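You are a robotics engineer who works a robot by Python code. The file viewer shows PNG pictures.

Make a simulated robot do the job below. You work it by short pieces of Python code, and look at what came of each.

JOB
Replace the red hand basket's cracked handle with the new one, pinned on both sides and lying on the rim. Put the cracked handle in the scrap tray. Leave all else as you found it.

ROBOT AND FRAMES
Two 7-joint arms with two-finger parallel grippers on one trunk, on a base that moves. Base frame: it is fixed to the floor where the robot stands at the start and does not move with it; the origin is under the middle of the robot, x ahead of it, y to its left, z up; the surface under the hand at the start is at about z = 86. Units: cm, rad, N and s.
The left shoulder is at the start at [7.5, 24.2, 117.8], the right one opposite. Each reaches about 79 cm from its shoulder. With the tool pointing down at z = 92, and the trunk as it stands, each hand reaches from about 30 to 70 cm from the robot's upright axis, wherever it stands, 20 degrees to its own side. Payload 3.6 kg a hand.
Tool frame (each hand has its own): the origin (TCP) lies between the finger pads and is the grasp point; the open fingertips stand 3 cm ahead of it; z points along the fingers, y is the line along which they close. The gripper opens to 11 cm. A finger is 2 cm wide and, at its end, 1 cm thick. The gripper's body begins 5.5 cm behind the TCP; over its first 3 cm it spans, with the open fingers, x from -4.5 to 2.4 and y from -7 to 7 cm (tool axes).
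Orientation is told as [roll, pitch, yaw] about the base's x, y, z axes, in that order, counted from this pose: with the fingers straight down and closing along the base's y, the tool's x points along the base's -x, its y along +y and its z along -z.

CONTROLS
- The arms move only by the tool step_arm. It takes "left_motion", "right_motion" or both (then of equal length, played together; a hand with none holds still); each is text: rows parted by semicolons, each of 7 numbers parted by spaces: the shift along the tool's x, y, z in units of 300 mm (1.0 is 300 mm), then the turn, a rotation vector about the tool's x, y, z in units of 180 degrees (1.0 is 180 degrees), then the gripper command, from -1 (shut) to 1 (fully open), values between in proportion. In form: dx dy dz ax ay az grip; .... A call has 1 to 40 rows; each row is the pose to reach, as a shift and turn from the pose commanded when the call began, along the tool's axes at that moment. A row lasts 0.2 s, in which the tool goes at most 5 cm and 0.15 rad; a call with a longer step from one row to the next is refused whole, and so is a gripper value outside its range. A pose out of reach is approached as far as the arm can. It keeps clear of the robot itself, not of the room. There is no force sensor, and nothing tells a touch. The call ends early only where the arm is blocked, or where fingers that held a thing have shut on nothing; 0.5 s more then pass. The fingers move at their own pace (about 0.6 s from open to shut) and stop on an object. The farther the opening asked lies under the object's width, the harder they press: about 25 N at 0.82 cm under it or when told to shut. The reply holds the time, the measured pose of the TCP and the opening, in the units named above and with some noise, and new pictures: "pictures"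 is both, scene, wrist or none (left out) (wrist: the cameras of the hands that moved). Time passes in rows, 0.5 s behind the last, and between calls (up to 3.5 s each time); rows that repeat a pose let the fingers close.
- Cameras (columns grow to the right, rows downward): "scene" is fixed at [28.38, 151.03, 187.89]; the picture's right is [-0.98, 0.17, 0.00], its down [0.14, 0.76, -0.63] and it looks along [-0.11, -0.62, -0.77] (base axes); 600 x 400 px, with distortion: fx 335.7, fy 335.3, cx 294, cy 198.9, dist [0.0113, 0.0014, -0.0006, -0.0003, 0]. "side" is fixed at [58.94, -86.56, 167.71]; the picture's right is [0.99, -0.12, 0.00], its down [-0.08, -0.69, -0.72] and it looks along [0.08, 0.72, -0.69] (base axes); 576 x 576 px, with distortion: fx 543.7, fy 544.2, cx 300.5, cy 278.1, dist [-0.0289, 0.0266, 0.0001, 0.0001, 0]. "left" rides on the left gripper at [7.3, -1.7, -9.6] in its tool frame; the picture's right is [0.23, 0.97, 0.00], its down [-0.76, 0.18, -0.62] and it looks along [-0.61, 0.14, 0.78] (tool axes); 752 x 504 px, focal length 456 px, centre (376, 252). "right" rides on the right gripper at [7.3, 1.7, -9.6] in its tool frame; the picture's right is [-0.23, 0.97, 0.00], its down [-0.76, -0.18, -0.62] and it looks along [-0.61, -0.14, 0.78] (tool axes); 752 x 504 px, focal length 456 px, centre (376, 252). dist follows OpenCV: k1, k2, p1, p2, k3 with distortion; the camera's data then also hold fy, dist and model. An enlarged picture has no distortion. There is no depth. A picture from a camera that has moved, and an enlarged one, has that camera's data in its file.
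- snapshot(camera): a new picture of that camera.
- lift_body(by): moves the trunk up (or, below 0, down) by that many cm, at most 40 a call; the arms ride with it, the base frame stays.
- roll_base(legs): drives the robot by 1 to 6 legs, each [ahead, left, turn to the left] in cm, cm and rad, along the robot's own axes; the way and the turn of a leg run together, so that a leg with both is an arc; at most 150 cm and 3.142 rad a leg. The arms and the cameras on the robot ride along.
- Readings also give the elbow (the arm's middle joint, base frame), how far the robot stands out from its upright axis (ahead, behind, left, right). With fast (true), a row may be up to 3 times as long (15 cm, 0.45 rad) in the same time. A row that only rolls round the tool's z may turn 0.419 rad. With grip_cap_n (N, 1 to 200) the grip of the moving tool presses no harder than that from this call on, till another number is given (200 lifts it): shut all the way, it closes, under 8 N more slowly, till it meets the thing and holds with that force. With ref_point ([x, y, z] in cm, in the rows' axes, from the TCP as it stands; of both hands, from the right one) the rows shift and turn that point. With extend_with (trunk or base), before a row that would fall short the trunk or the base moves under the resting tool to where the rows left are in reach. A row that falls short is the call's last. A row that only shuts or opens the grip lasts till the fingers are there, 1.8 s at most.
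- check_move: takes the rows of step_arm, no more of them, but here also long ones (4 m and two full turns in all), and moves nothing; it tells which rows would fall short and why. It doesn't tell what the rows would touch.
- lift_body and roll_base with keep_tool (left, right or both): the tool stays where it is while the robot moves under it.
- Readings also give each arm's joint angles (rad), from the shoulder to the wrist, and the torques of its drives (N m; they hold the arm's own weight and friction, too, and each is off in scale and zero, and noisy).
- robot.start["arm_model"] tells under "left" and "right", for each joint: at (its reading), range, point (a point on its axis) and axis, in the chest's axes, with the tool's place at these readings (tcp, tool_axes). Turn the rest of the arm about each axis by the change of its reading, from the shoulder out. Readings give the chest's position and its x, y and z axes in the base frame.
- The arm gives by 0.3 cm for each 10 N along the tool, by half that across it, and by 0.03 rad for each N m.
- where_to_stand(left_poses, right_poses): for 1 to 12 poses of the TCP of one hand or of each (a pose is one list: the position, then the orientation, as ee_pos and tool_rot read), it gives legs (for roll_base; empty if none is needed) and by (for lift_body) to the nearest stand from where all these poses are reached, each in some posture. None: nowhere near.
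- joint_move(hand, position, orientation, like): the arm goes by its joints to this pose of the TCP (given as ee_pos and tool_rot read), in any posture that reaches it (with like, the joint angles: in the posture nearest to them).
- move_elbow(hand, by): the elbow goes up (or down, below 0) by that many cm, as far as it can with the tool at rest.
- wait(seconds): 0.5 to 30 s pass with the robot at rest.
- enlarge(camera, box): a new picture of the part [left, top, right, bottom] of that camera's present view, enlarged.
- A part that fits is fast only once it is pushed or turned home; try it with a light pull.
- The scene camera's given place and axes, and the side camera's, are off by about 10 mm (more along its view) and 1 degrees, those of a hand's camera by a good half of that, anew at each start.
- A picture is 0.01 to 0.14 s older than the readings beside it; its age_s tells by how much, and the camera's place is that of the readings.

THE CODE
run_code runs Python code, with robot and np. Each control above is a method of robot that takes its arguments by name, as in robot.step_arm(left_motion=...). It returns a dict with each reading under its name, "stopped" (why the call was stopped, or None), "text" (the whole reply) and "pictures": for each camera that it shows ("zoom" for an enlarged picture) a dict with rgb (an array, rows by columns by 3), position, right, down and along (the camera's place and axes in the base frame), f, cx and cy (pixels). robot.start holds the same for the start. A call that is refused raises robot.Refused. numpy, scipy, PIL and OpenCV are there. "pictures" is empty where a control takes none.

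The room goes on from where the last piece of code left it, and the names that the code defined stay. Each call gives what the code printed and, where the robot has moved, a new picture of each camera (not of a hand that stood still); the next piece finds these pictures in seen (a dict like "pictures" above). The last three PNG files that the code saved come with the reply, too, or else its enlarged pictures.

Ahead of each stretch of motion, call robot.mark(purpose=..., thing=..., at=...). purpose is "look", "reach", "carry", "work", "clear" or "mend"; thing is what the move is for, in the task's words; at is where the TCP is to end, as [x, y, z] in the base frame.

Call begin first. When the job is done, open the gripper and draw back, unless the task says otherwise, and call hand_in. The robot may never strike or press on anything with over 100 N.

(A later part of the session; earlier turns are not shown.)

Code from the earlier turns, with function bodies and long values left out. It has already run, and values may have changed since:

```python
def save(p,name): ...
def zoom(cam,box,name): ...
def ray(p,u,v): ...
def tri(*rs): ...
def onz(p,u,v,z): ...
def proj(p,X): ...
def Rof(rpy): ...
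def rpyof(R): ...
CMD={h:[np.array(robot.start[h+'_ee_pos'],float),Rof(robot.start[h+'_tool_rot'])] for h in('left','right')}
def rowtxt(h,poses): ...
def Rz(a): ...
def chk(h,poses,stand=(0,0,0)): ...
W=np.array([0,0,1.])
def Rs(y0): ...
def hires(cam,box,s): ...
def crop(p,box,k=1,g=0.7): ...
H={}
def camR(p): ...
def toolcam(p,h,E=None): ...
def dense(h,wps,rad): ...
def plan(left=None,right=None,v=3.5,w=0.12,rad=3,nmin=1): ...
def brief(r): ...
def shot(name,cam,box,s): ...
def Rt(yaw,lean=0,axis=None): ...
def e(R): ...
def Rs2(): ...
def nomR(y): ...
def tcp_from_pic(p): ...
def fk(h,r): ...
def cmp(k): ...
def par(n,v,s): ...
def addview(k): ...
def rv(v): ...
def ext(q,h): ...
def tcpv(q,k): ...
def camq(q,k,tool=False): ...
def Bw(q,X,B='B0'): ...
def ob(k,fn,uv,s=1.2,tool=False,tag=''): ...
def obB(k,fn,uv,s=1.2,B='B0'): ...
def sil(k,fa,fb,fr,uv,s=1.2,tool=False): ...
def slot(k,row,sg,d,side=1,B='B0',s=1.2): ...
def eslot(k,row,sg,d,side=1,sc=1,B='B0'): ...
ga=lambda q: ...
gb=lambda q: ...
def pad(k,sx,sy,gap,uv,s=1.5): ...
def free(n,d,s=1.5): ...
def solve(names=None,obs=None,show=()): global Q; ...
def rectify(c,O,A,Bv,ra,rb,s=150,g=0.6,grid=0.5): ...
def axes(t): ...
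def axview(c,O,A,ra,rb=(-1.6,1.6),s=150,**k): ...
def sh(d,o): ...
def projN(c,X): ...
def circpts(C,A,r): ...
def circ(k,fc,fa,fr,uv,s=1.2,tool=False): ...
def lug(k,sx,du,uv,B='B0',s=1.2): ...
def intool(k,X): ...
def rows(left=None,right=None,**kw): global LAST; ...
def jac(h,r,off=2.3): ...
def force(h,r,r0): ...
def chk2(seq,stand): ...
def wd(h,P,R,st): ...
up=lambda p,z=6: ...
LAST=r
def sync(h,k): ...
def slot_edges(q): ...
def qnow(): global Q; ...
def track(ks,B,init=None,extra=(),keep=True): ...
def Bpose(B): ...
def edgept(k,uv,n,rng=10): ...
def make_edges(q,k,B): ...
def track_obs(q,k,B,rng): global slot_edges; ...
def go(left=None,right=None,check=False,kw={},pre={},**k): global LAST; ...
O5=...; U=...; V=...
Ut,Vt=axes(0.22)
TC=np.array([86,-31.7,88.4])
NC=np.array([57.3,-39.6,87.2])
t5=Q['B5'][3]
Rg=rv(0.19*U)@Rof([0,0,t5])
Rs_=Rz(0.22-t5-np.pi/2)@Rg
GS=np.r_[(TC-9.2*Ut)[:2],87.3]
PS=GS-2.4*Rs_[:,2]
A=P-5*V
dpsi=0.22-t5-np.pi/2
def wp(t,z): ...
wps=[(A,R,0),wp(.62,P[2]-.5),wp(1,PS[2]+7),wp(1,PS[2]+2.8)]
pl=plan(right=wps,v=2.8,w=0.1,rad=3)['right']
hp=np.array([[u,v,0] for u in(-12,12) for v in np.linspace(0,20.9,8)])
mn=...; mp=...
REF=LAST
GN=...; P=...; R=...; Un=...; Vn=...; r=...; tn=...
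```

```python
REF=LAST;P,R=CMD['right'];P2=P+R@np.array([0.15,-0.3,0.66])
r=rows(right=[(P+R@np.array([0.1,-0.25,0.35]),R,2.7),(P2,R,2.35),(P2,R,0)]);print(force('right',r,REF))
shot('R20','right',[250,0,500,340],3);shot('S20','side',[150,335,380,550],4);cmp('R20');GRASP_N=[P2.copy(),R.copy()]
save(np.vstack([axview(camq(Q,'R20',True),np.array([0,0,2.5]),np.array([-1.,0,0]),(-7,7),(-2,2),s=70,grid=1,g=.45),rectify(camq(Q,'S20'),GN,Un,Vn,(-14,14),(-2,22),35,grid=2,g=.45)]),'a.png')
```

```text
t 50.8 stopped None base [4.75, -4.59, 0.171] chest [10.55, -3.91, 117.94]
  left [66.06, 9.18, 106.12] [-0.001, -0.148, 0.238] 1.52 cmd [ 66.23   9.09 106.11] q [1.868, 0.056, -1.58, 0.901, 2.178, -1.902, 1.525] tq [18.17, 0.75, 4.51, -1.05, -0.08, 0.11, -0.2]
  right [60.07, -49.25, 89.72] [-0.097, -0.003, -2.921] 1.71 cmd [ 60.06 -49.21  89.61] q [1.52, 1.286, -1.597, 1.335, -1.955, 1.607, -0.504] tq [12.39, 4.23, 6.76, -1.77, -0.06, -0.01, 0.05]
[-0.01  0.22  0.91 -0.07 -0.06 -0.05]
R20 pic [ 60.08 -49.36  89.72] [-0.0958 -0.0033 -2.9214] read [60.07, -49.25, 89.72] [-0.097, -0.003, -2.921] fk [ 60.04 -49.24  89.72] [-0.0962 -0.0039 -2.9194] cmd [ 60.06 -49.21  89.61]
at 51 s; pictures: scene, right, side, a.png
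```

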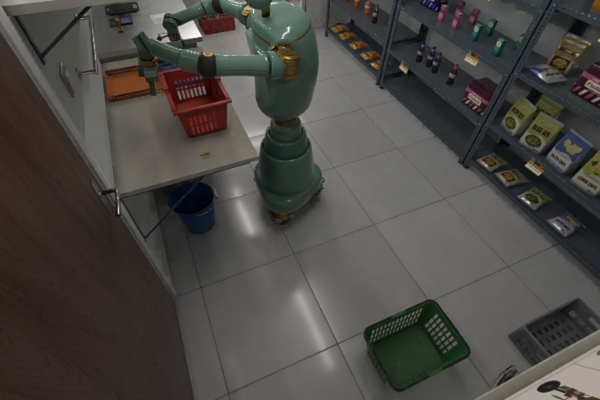

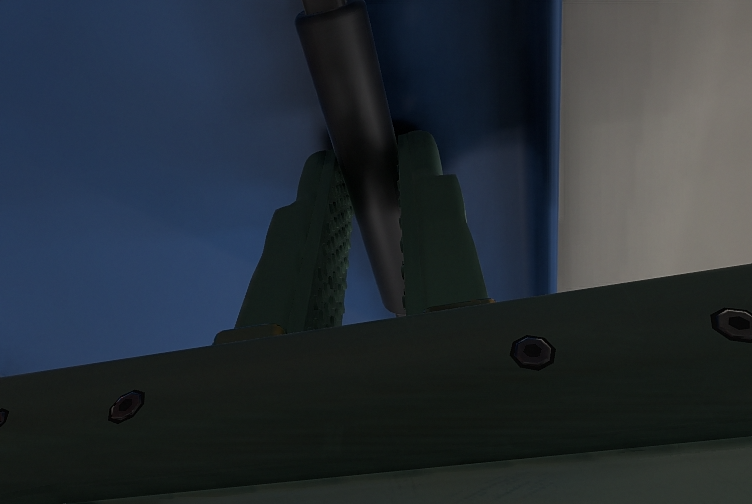

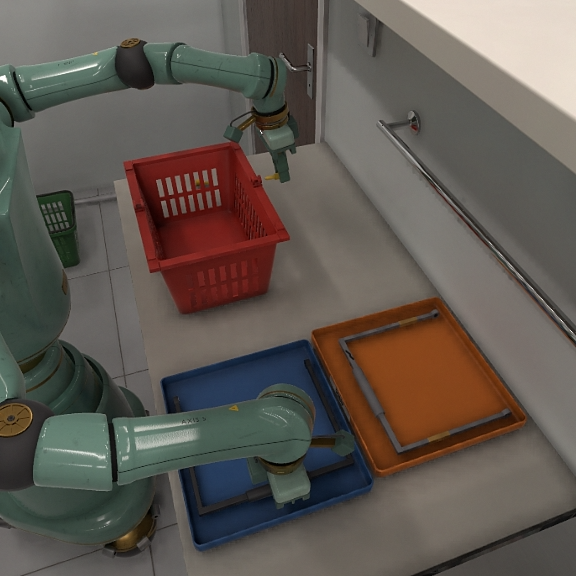

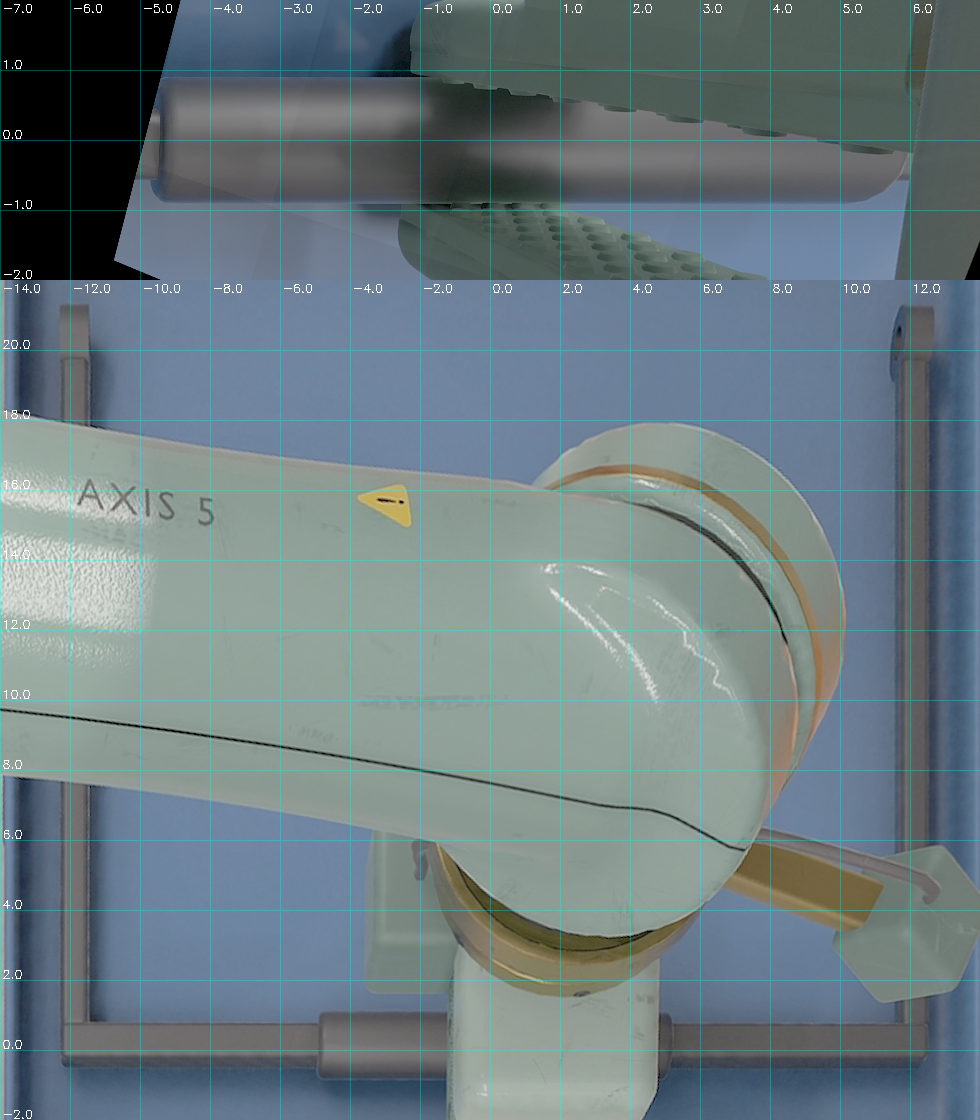

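```python
shot('S21','side',[115,135,310,280],6);track(['S21'],'B7',Q['B6']);O7,U,V=Bpose('B7');t7=Q['B7'][3]
HN=GN+0.11*Un+20.08*Vn;D=Rz(t7-tn);RB=D@GRASP_N[1];PB=O7+D@(np.array([60.06,-49.29,89.72])-HN)-np.array([-0.03,0,0.1])
P,R=CMD['right']
robot.mark(purpose='carry',thing="new handle, into the basket's forks",at=PB.tolist())
r=go(right=[(P+6*W,R,0),(PB-24*V+3.6*W,RB,0),(PB+2.4*W,RB,0)],v=3.0,rad=4)
def forks(n,dz=0,rb=(-1.6,1.6),s=100,scene=True):
    shot('Sf'+n,'side',[238,150,295,200],6);shot('Sn'+n,'side',[115,178,160,228],6);shot('Lf'+n,'left',[270,0,500,150],3)
    if scene: shot('Cf'+n,'scene',[145,60,235,105],6)
    Oo=O7+dz*W;o_=[np.hstack([axview(camq(Q,'Sn'+n),Oo,U,(-15,-10),rb,s,g=.5),axview(camq(Q,'Sf'+n),Oo,U,(10,16),rb,s,g=.5)]),
      np.hstack([axview(camq(Q,'Cf'+n),Oo,U,(-15,-10),rb,s,g=.5),axview(camq(Q,'Lf'+n),Oo,U,(10,16),rb,s,g=.45)])]
    save(np.vstack(o_),'a.png')
if r:
    forks('22',2.4,(-3,1.5));save(np.vstack([np.hstack([axview(camq(Q,'S21'),O7,U,(-15,-10),s=100),axview(camq(Q,'S21'),O7,U,(10,16),s=100)]),np.hstack([axview(camq(Q,'Cf22'),O7,U,(-15,-10),(-3,1.5),s=100),axview(camq(Q,'Cf22'),O7,U,(10,16),(-3,1.5),s=100)])]),'b.png')
```

```text
['S21 edges 82']
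B7 [ 49.2791   5.1234 103.9354   0.233 ] +- [0.062 0.023 0.001 0.004]
rms 0.46911506025513305
t 55.2 stopped None base [4.74, -4.6, 0.171] chest [10.53, -3.86, 118.12]
  left [66.06, 9.19, 106.12] [-0.001, -0.148, 0.238] 1.52 cmd [ 66.23   9.09 106.11] q [1.866, 0.054, -1.58, 0.901, 2.176, -1.901, 1.524] tq [18.23, 1.26, 4.63, -1.4, -0.1, 0.11, -0.2]
  right [53.93, -14.43, 108.9] [-0.1, 0.0, -2.911] 1.71 cmd [ 53.95 -14.37 108.76] q [1.813, 0.754, -1.361, 1.859, -2.117, 2.133, 0.339] tq [14.37, 0.34, 7.03, -2.76, -0.01, -0.09, -0.02]
at 55 s; pictures: scene, right, side, a.png, b.png
```

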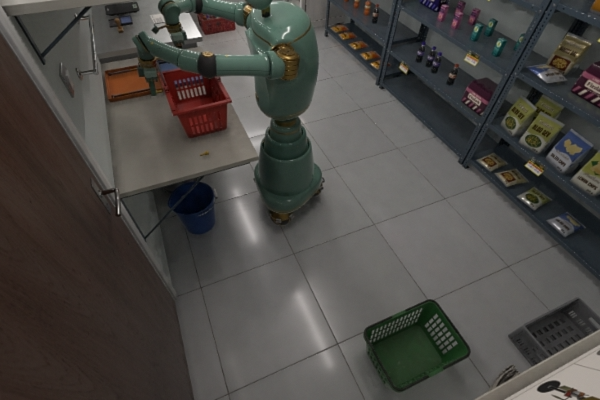

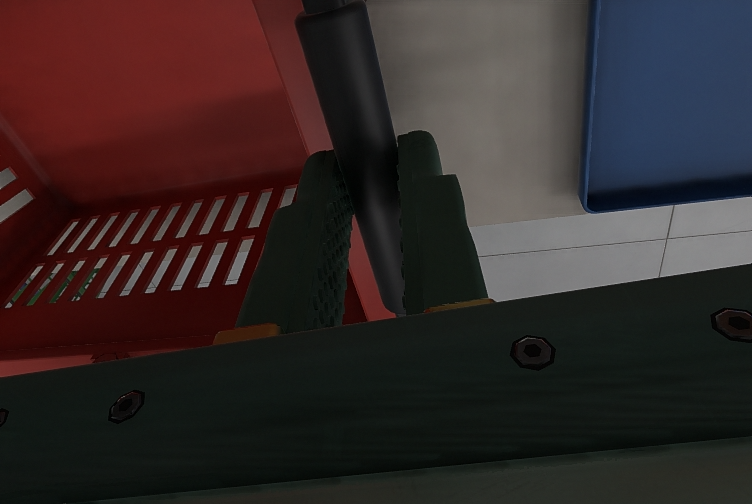

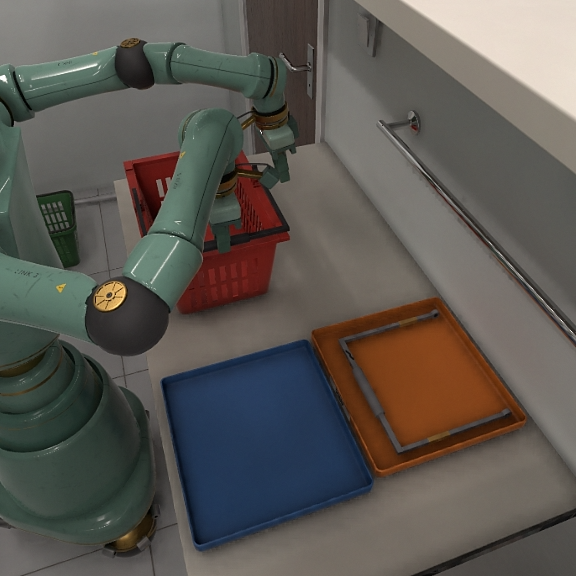

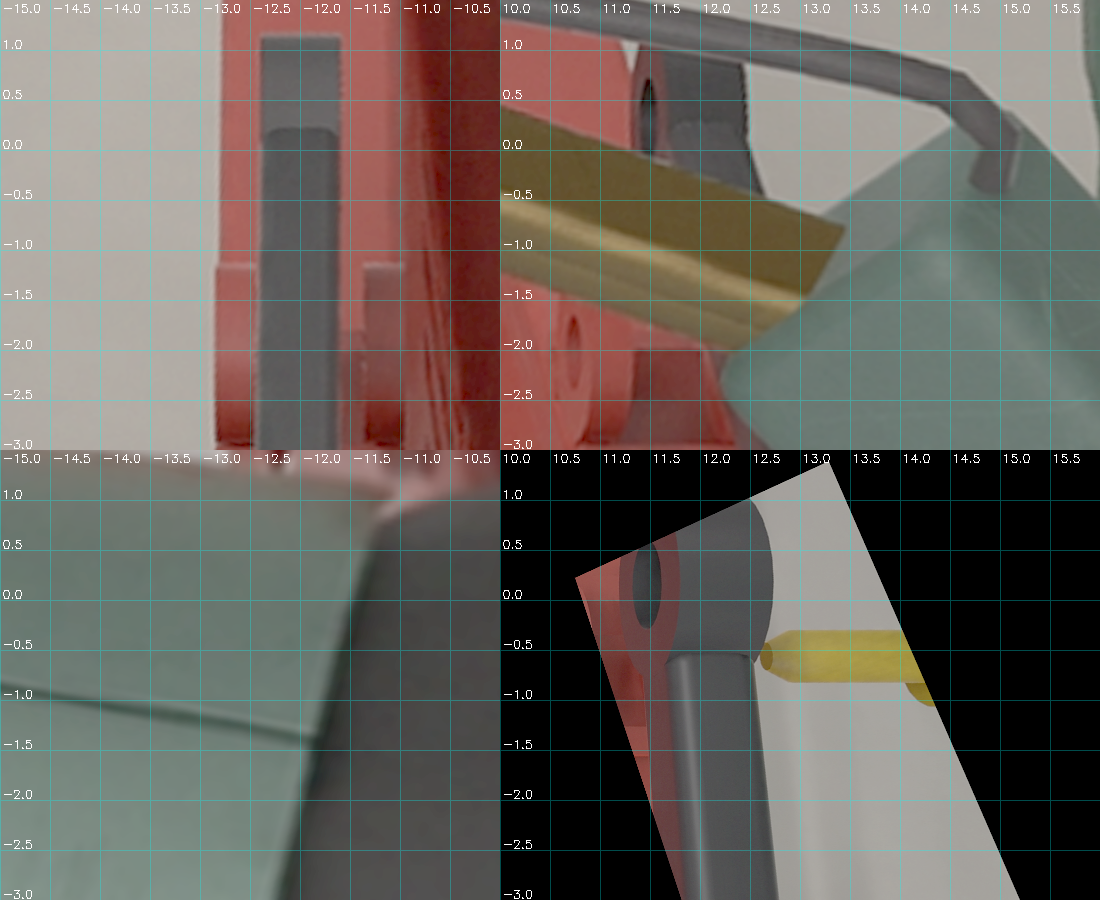

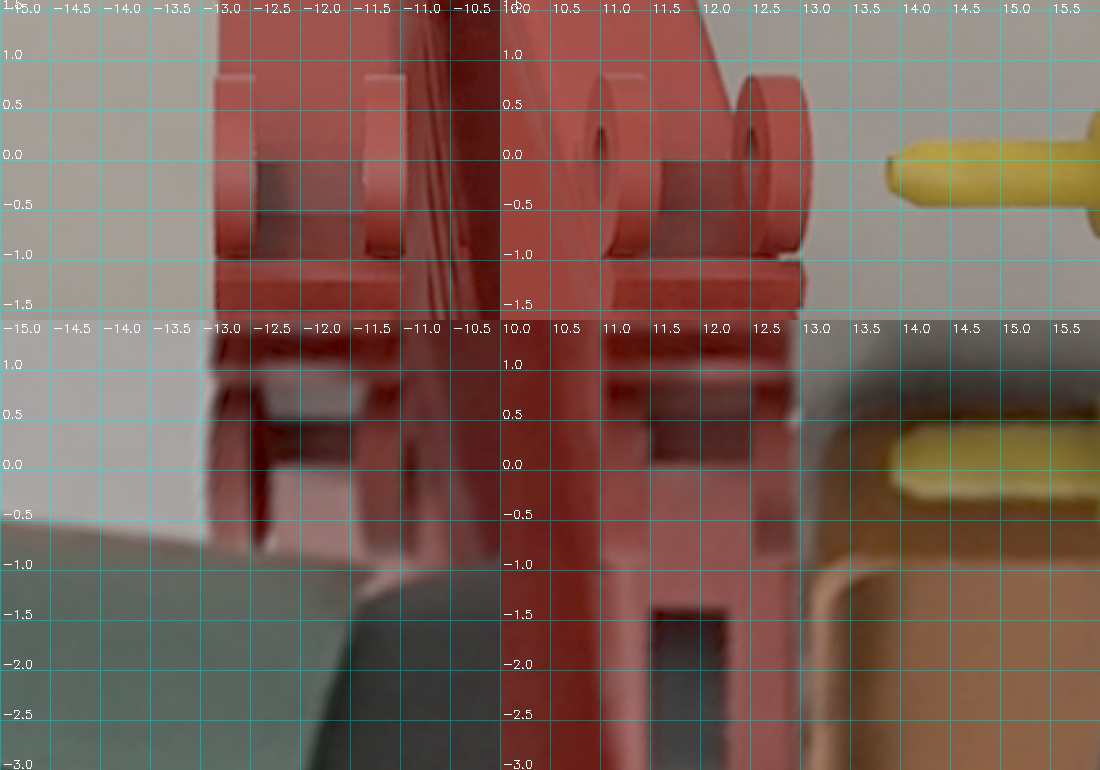

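```python
REF=LAST;PB=PB+0.11*U-0.2*V
r=go(right=[(PB+1.65*W,RB,0)],v=0.5)
def forks(n,dz=0,rb=(-1.6,1.6),s=100):
    shot('Sf'+n,'side',[238,150,295,200],6);shot('Sn'+n,'side',[115,178,160,228],6);shot('Lf'+n,'left',[270,0,500,150],3);shot('Cf'+n,'scene',[145,60,235,105],6)
    Oo=O7+dz*W;o_=[np.hstack([axview(camq(Q,'Sn'+n),Oo,U,(-15,-10),rb,s,g=.5),axview(camq(Q,'Sf'+n),Oo,U,(10,16),rb,s,g=.5)]),
      np.hstack([axview(camq(Q,'Cf'+n),Oo,U,(10,15),(-rb[1],-rb[0]),s,g=.5),axview(camq(Q,'Lf'+n),Oo,U,(10,16),rb,s,g=.45)])]
    save(np.vstack(o_),'a.png')
forks('23',1.9,(-2.5,1.5))
```

```text
t 55.9 stopped None base [4.75, -4.59, 0.171] chest [10.54, -3.85, 118.12]
  left [66.07, 9.21, 106.11] [-0.001, -0.148, 0.238] 1.52 cmd [ 66.23   9.09 106.11] q [1.866, 0.056, -1.58, 0.901, 2.176, -1.901, 1.524] tq [18.55, 0.77, 4.76, -1.27, -0.11, 0.09, -0.15]
  right [54.08, -14.51, 108.15] [-0.1, 0.0, -2.911] 1.71 cmd [ 54.11 -14.54 108.01] q [1.799, 0.761, -1.365, 1.862, -2.122, 2.119, 0.34] tq [15.22, 0.66, 6.33, -2.39, -0.06, -0.15, -0.01]
at 56 s; pictures: scene, right, side, a.png
```

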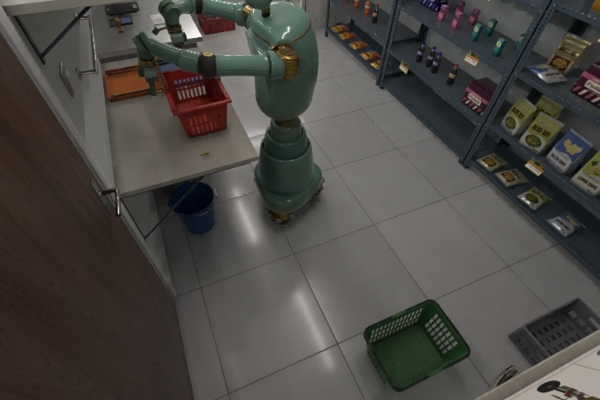

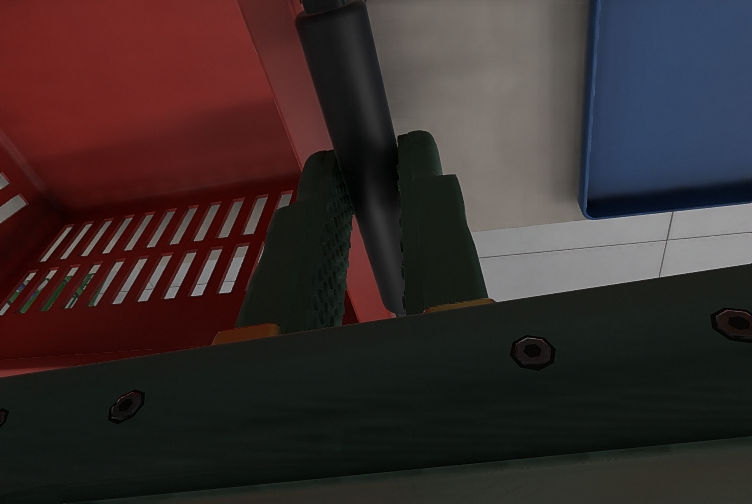

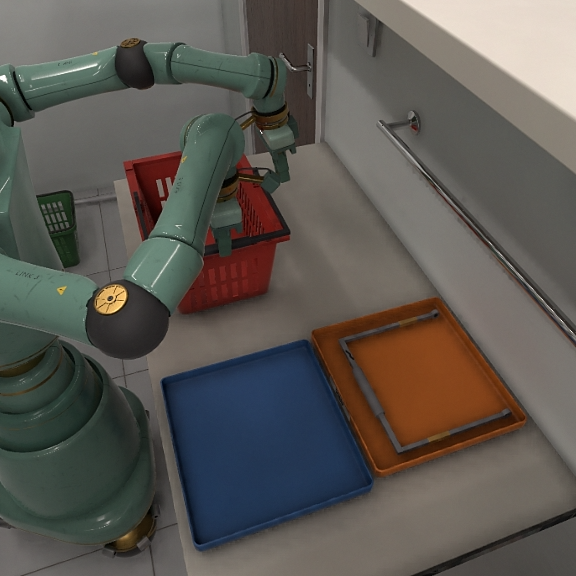

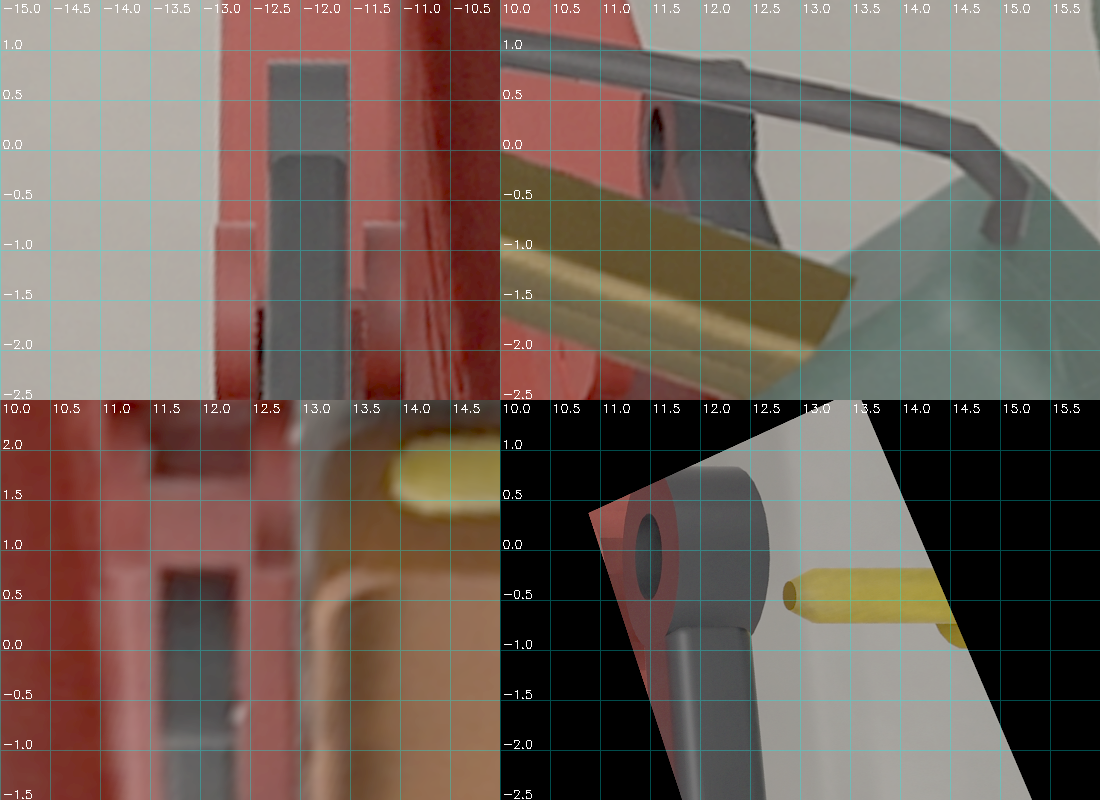

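```python
P,R=CMD['right'];Gp=P+2.5*R[:,2];R2=rv(-0.007*U)@R;P2=Gp-1.77*W-2.5*R2[:,2]
r=go(right=[(P2,R2,0)],v=0.45);print(force('right',r,REF))
forks('24',0)
```

```text
t 57.3 stopped None base [4.74, -4.59, 0.171] chest [10.53, -3.86, 118.12]
  left [66.07, 9.2, 106.12] [-0.001, -0.148, 0.238] 1.52 cmd [ 66.23   9.09 106.11] q [1.866, 0.054, -1.58, 0.901, 2.176, -1.901, 1.524] tq [18.4, 0.54, 4.33, -1.36, -0.1, 0.07, -0.15]
  right [53.96, -14.62, 106.45] [-0.092, -0.004, -2.911] 1.71 cmd [ 54.1  -14.52 106.24] q [1.765, 0.764, -1.375, 1.876, -2.14, 2.091, 0.36] tq [15.12, 0.79, 6.78, -2.35, -0.06, -0.19, 0.01]
[-1.03 -0.31 -0.11  0.   -0.28 -0.03]
at 57 s; pictures: scene, right, side, a.png
```

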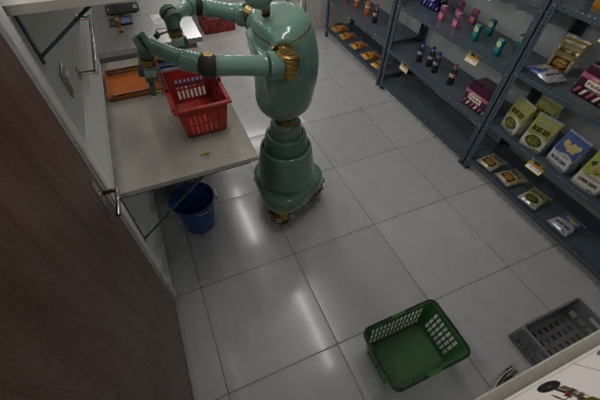

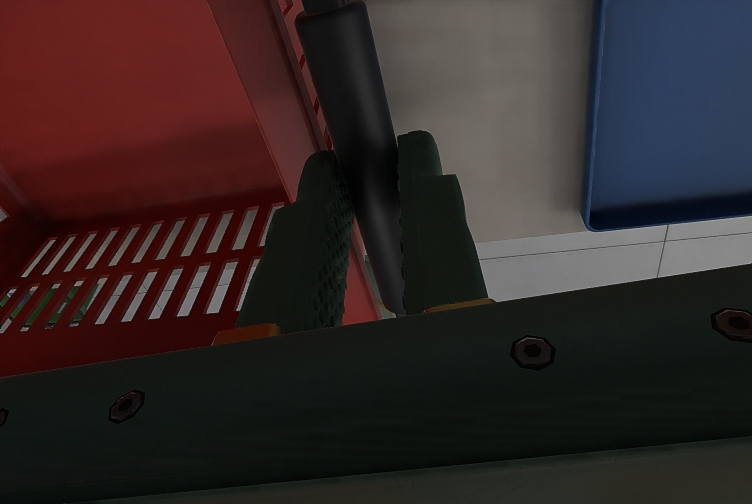

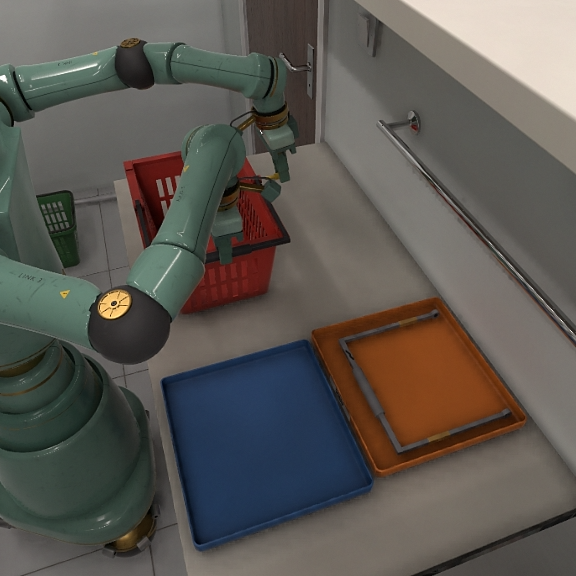

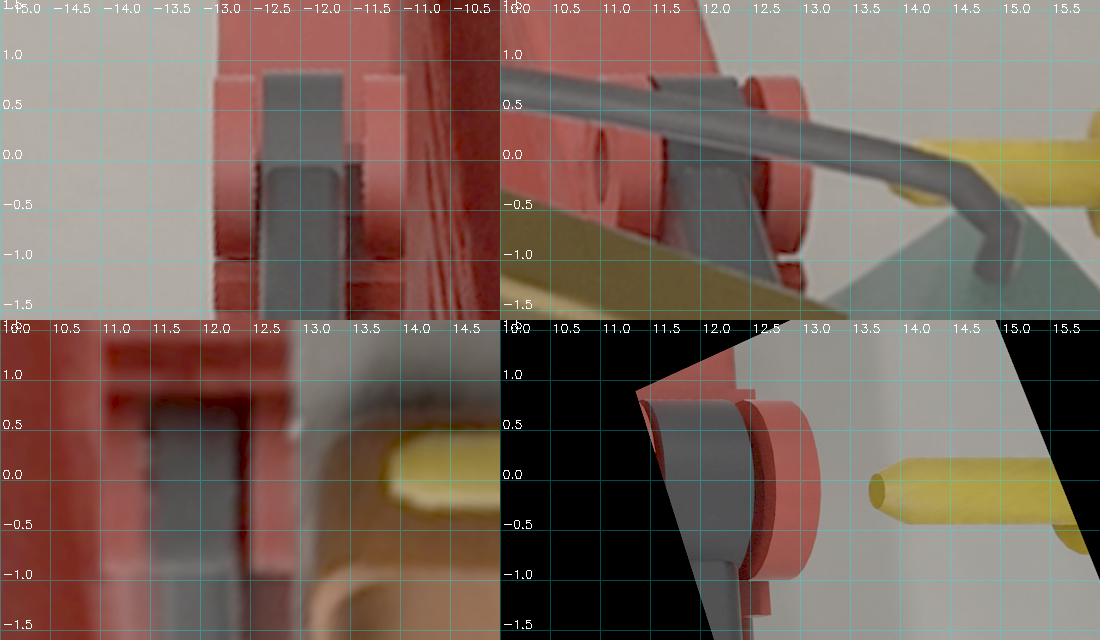

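```python
REF=LAST;P,RL=CMD['left'];PF=P+0.08*W+0.02*V
robot.mark(purpose='work',thing="far pin, through the new handle's eye",at=(PF-3.1*U).tolist())
r=go(left=[(PF-0.4*U,RL,0),(PF-2.2*U,RL,0)],v=0.4,rad=0.2);print([force(h,r,REF) for h in CMD])
forks('25',0)
```

```text
t 58.9 stopped None base [4.75, -4.59, 0.171] chest [10.55, -3.87, 118.12]
  left [64.0, 8.73, 106.23] [-0.002, -0.151, 0.238] 1.52 cmd [ 64.08   8.6  106.19] q [1.881, 0.12, -1.593, 1.07, 2.189, -1.895, 1.625] tq [17.44, 0.33, 5.22, -0.92, 0.4, 0.07, -0.24]
  right [53.95, -14.63, 106.44] [-0.094, -0.005, -2.904] 1.71 cmd [ 54.1  -14.52 106.24] q [1.765, 0.764, -1.375, 1.878, -2.138, 2.091, 0.354] tq [15.58, 1.05, 6.98, -2.74, -0.14, -0.11, 0.16]
[array([-2.17,  0.45,  0.6 , -0.17,  0.13, -0.12]), array([ 0.48, -0.45,  1.  , -0.02,  0.09, -0.14])]
at 59 s; pictures: scene, left, side, a.png
```

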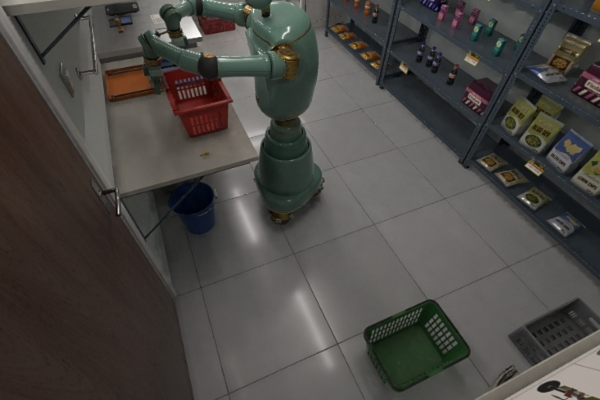

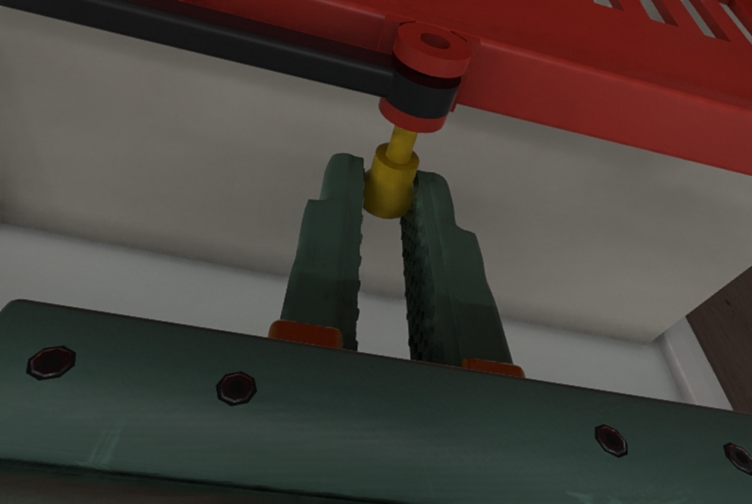

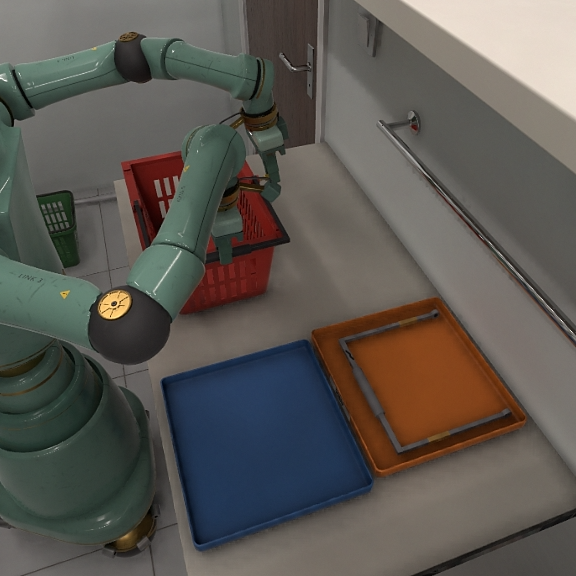

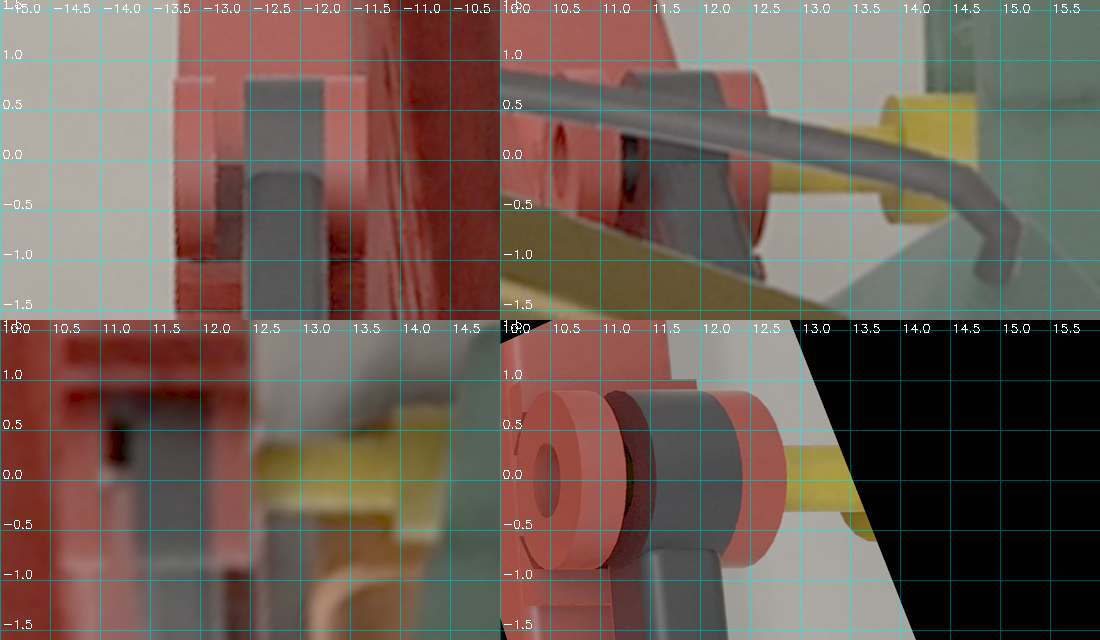

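```python
shot('R25','right',[0,150,330,360],3);shot('L25','left',[420,0,752,140],3);shot('C25','scene',[160,70,215,115],6);track(['R25','C25'],'B8',Q['B7']+np.r_[-0.42*U+0.03*V,0.007]);O7,U,V=Bpose('B8');t8=Q['B8'][3]
RR=Rof([0,0,t8-np.pi/2]);PR=Bw(Q,(-11.9,-3.2,0.68),'B8');P,R=CMD['right']
robot.mark(purpose='clear',thing="new handle",at=(P+4*W).tolist())
r=rows(right=[(P,R,1.95),(P,R,2.9)])
robot.mark(purpose='reach',thing="basket's near rim, to steady it",at=PR.tolist())
r=go(right=[(P+3.8*W,R,3.3),(PR+5*W,RR,3.5),(PR,RR,3.5)],v=2.5,w=0.14,rad=1.6)
if r:
    shot('R26','right',[200,0,752,340],3);shot('S26','side',[170,135,300,260],6);track(['R26','S26'],'B9',Q['B8']);O7,U,V=Bpose('B9')
    print(intool('R26',Bw(Q,(-12,-3.2,-1.4),'B9')),tcpv(Q,'R26')[1].T@U)
    shot('L26','left',[300,0,520,230],3)
    save(np.vstack([axview(camq(Q,'R26'),O7,U,(-15,-9),s=110),axview(camq(Q,'S26'),O7,U,(10,16),s=110),axview(camq(Q,'L26'),O7,U,(10,16),s=110)]),'a.png');print(force('left',r,REF))
```

```text
['R25 edges 94', 'C25 edges 49']
B8 [ 48.9571   5.0444 103.9354   0.2382] +- [0.03  0.038 0.001 0.002]
v_R25 [ 0.0412 -0.0386 -0.0329 -0.0018  0.0001 -0.    ] +- [0.046 0.041 0.042 0.001 0.001 0.001]
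rms 0.5724951967721494
t 59.7 stopped None base [4.75, -4.59, 0.171] chest [10.55, -3.85, 118.12]
  left [64.0, 8.73, 106.22] [-0.002, -0.15, 0.238] 1.52 cmd [ 64.08   8.6  106.19] q [1.881, 0.12, -1.593, 1.066, 2.19, -1.897, 1.623] tq [18.14, -0.07, 5.57, -1.16, 0.26, 0.15, -0.18]
  right [53.97, -14.51, 106.35] [-0.094, -0.002, -2.908] 2.94 cmd [ 54.1  -14.52 106.24] q [1.763, 0.763, -1.375, 1.874, -2.14, 2.091, 0.358] tq [14.4, 0.79, 6.64, -1.9, -0.02, -0.05, 0.06]
t 63.9 stopped None base [4.75, -4.6, 0.169] chest [10.51, -3.93, 118.01]
  left [63.97, 8.74, 106.24] [-0.003, -0.15, 0.238] 1.52 cmd [ 64.08   8.6  106.19] q [1.883, 0.122, -1.593, 1.07, 2.194, -1.899, 1.627] tq [18.0, 0.54, 5.57, -1.37, -0.06, 0.0, -0.25]
  right [38.02, -0.81, 104.78] [-0.002, 0.0, -1.336] 3.33 cmd [ 38.15  -0.87 104.62] q [1.864, 0.288, -1.482, 2.115, -2.035, 1.969, -0.447] tq [13.06, 0.57, 5.8, -2.69, -0.15, -0.14, -0.07]
['R26 edges 41', 'S26 edges 38']
B9 [ 48.8567   5.04   103.9354   0.2384] +- [0.03  0.019 0.001 0.002]
v_R26 [ 0.049   0.1847  0.0338  0.0013 -0.0012 -0.    ] +- [0.048 0.04  0.036 0.001 0.001 0.001]
rms 0.6347312264373257
[ 0.09435038 -0.13461853  2.30097002] [ 0.00417328  0.9999902  -0.00148091]
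[-0.02  0.02  1.52 -0.07  0.1  -0.12]
at 64 s; pictures: scene, right, side, a.png
```

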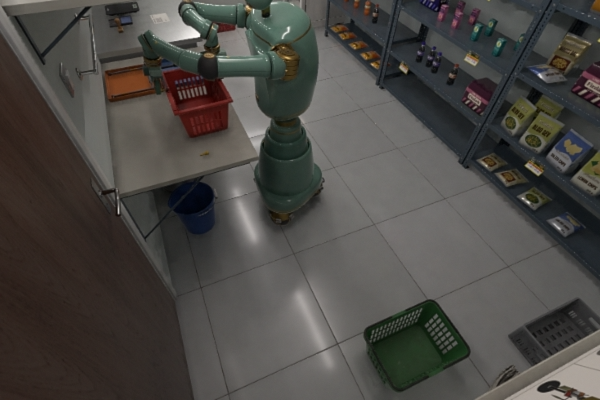

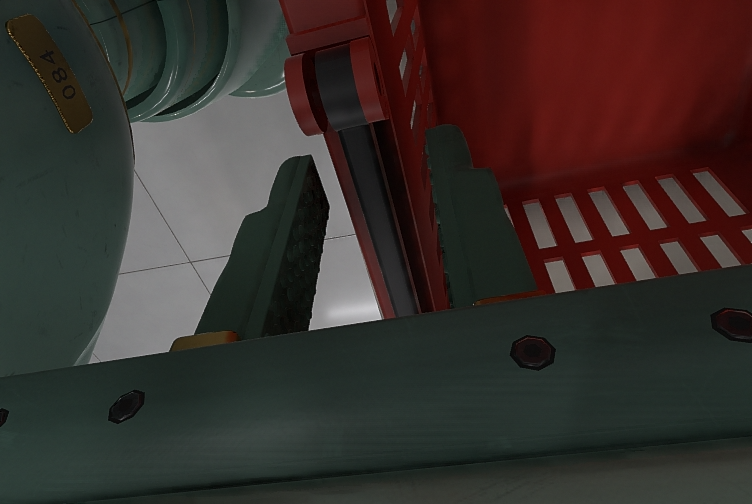

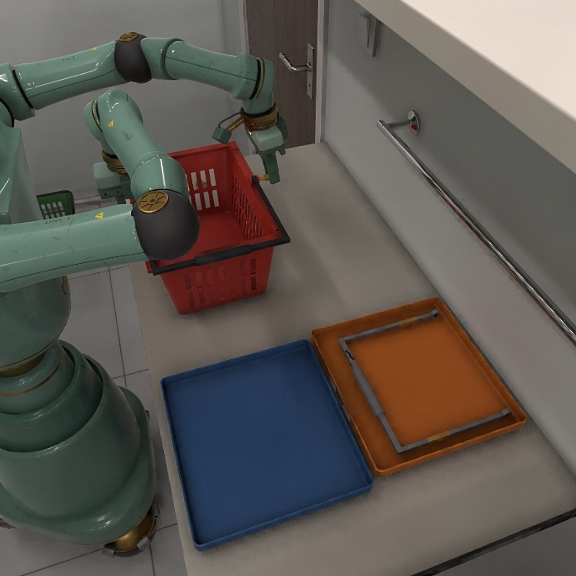

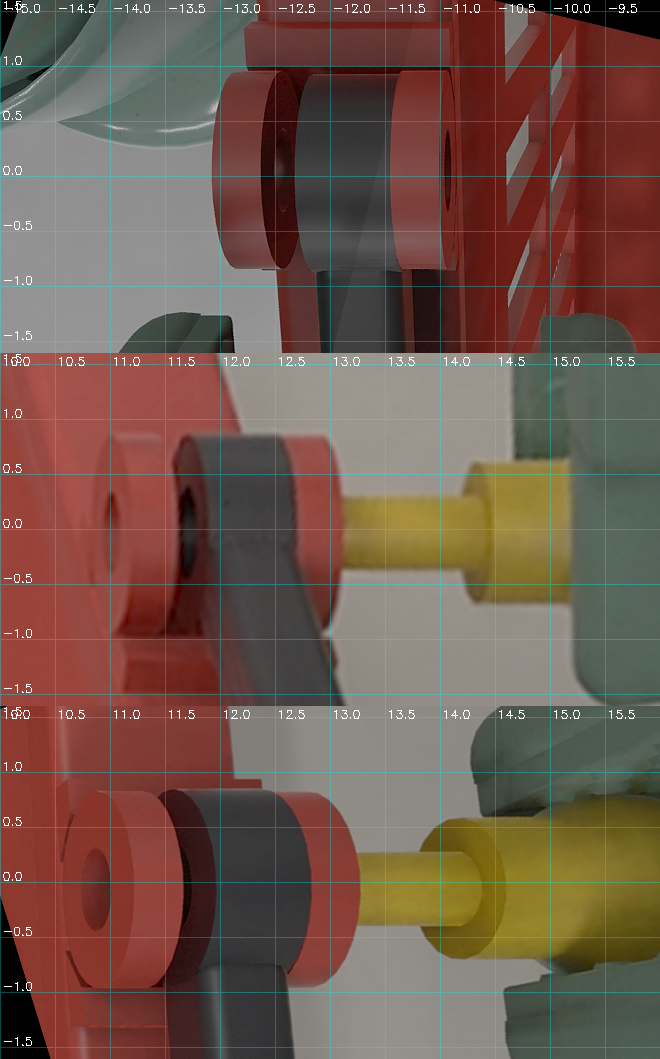

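```python
REFL=REF;REFR=LAST;P,R=CMD['right'];P=P-0.06*U-0.05*W
r=rows(right=[(P,R,2.6),(P,R,0)]);print(force('left',r,REFL),force('right',r,REFR))
PF,RL=CMD['left'];PF=PF-0.02*W
robot.mark(purpose='work',thing="far pin, pressed home",at=(PF-1.8*U).tolist())
r=go(left=[(PF-1.2*U,RL,0)],v=0.3);print(force('left',r,REFL),force('right',r,REFR))
def farview(n):
    shot('S'+n,'side',[238,150,295,200],6);shot('L'+n,'left',[300,20,520,170],3)
    return np.hstack([axview(camq(Q,'S'+n),O7,U,(9.5,15),s=110),axview(camq(Q,'L'+n),O7,U,(9.5,15),s=110)])
save(farview('27'),'a.png')
```

```text
t 64.9 stopped None base [4.75, -4.6, 0.171] chest [10.51, -3.94, 118.01]
  left [63.97, 8.74, 106.24] [-0.003, -0.15, 0.238] 1.52 cmd [ 64.08   8.6  106.19] q [1.883, 0.122, -1.593, 1.07, 2.194, -1.899, 1.627] tq [18.16, 0.62, 5.57, -1.36, -0.03, -0.06, -0.2]
  right [38.01, -1.01, 104.73] [-0.002, 0.0, -1.336] 1.88 cmd [ 38.09  -0.89 104.57] q [1.862, 0.286, -1.484, 2.114, -2.035, 1.967, -0.445] tq [13.82, 0.75, 6.36, -2.44, 0.0, -0.13, 0.05]
[-0.6   0.4   1.9  -0.06  0.08 -0.07] [-1.26 -0.23  2.05  0.12 -0.11 -0.1 ]
t 66.4 stopped None base [4.75, -4.59, 0.171] chest [10.51, -3.93, 118.01]
  left [62.86, 8.64, 106.33] [0.0, -0.157, 0.239] 1.52 cmd [ 62.92   8.32 106.17] q [1.892, 0.15, -1.6, 1.15, 2.192, -1.892, 1.676] tq [16.76, -1.08, 5.55, 0.89, 1.92, 0.17, -0.17]
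  right [37.86, -1.02, 104.91] [-0.004, -0.002, -1.332] 1.85 cmd [ 38.09  -0.89 104.57] q [1.862, 0.286, -1.482, 2.119, -2.033, 1.967, -0.443] tq [14.69, 2.42, 6.34, -3.63, -1.04, -0.37, 0.04]
[-10.73   1.4    1.6   -0.23   0.16  -0.06] [ 3.82 -2.    2.19  0.23 -0.16 -0.09]
at 66 s; pictures: scene, right, left, side, a.png
```

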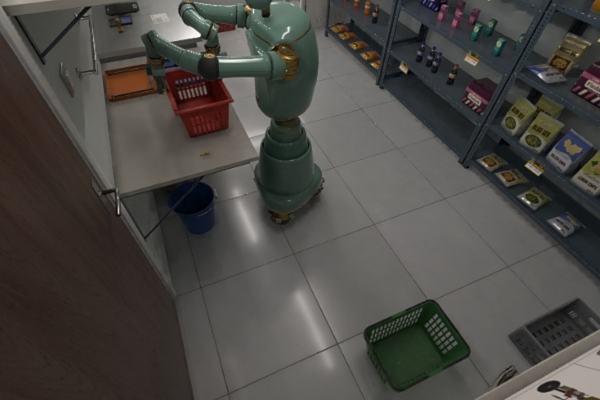

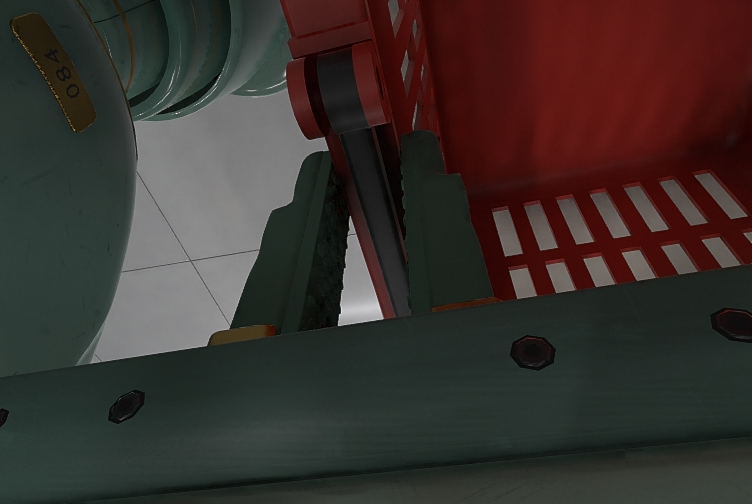

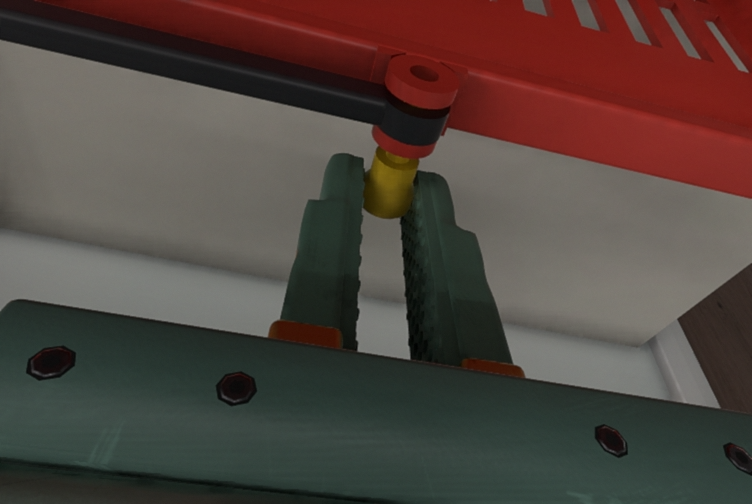

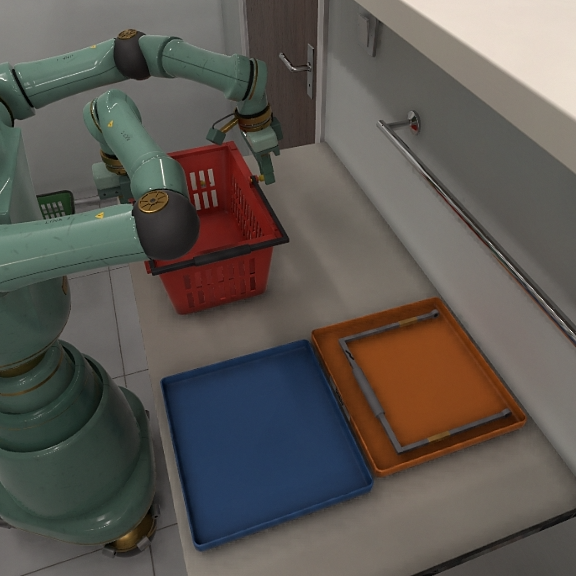

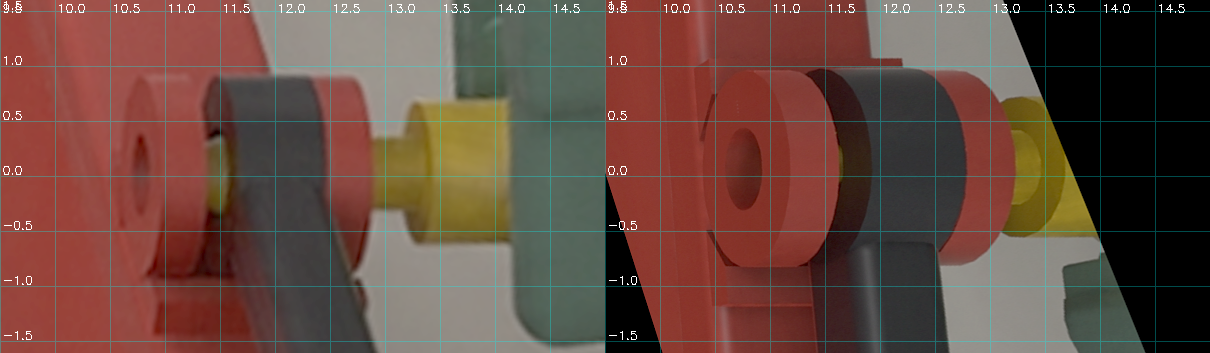

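```python
r=go(left=[(PF-2.0*U,RL,0)],v=0.3);print(force('left',r,REFL),force('right',r,REFR))
save(farview('28'),'a.png')
```

```text
t 67.4 stopped None base [4.74, -4.6, 0.171] chest [10.49, -3.92, 118.01]
  left [62.27, 8.45, 106.31] [0.0, -0.16, 0.239] 1.52 cmd [ 62.14   8.13 106.17] q [1.899, 0.166, -1.606, 1.197, 2.194, -1.888, 1.705] tq [16.12, -3.57, 5.96, 1.79, 2.58, 0.59, -0.08]
  right [37.7, -1.01, 104.82] [-0.006, -0.002, -1.329] 1.85 cmd [ 38.09  -0.89 104.57] q [1.862, 0.286, -1.482, 2.121, -2.03, 1.969, -0.445] tq [14.55, 3.8, 6.82, -4.45, -1.48, -0.67, 0.2]
[-13.01  -1.88   1.22   0.07   0.17   0.06] [ 6.37 -2.42  2.54  0.58 -0.02 -0.24]
at 67 s; pictures: scene, left, side, a.png
```

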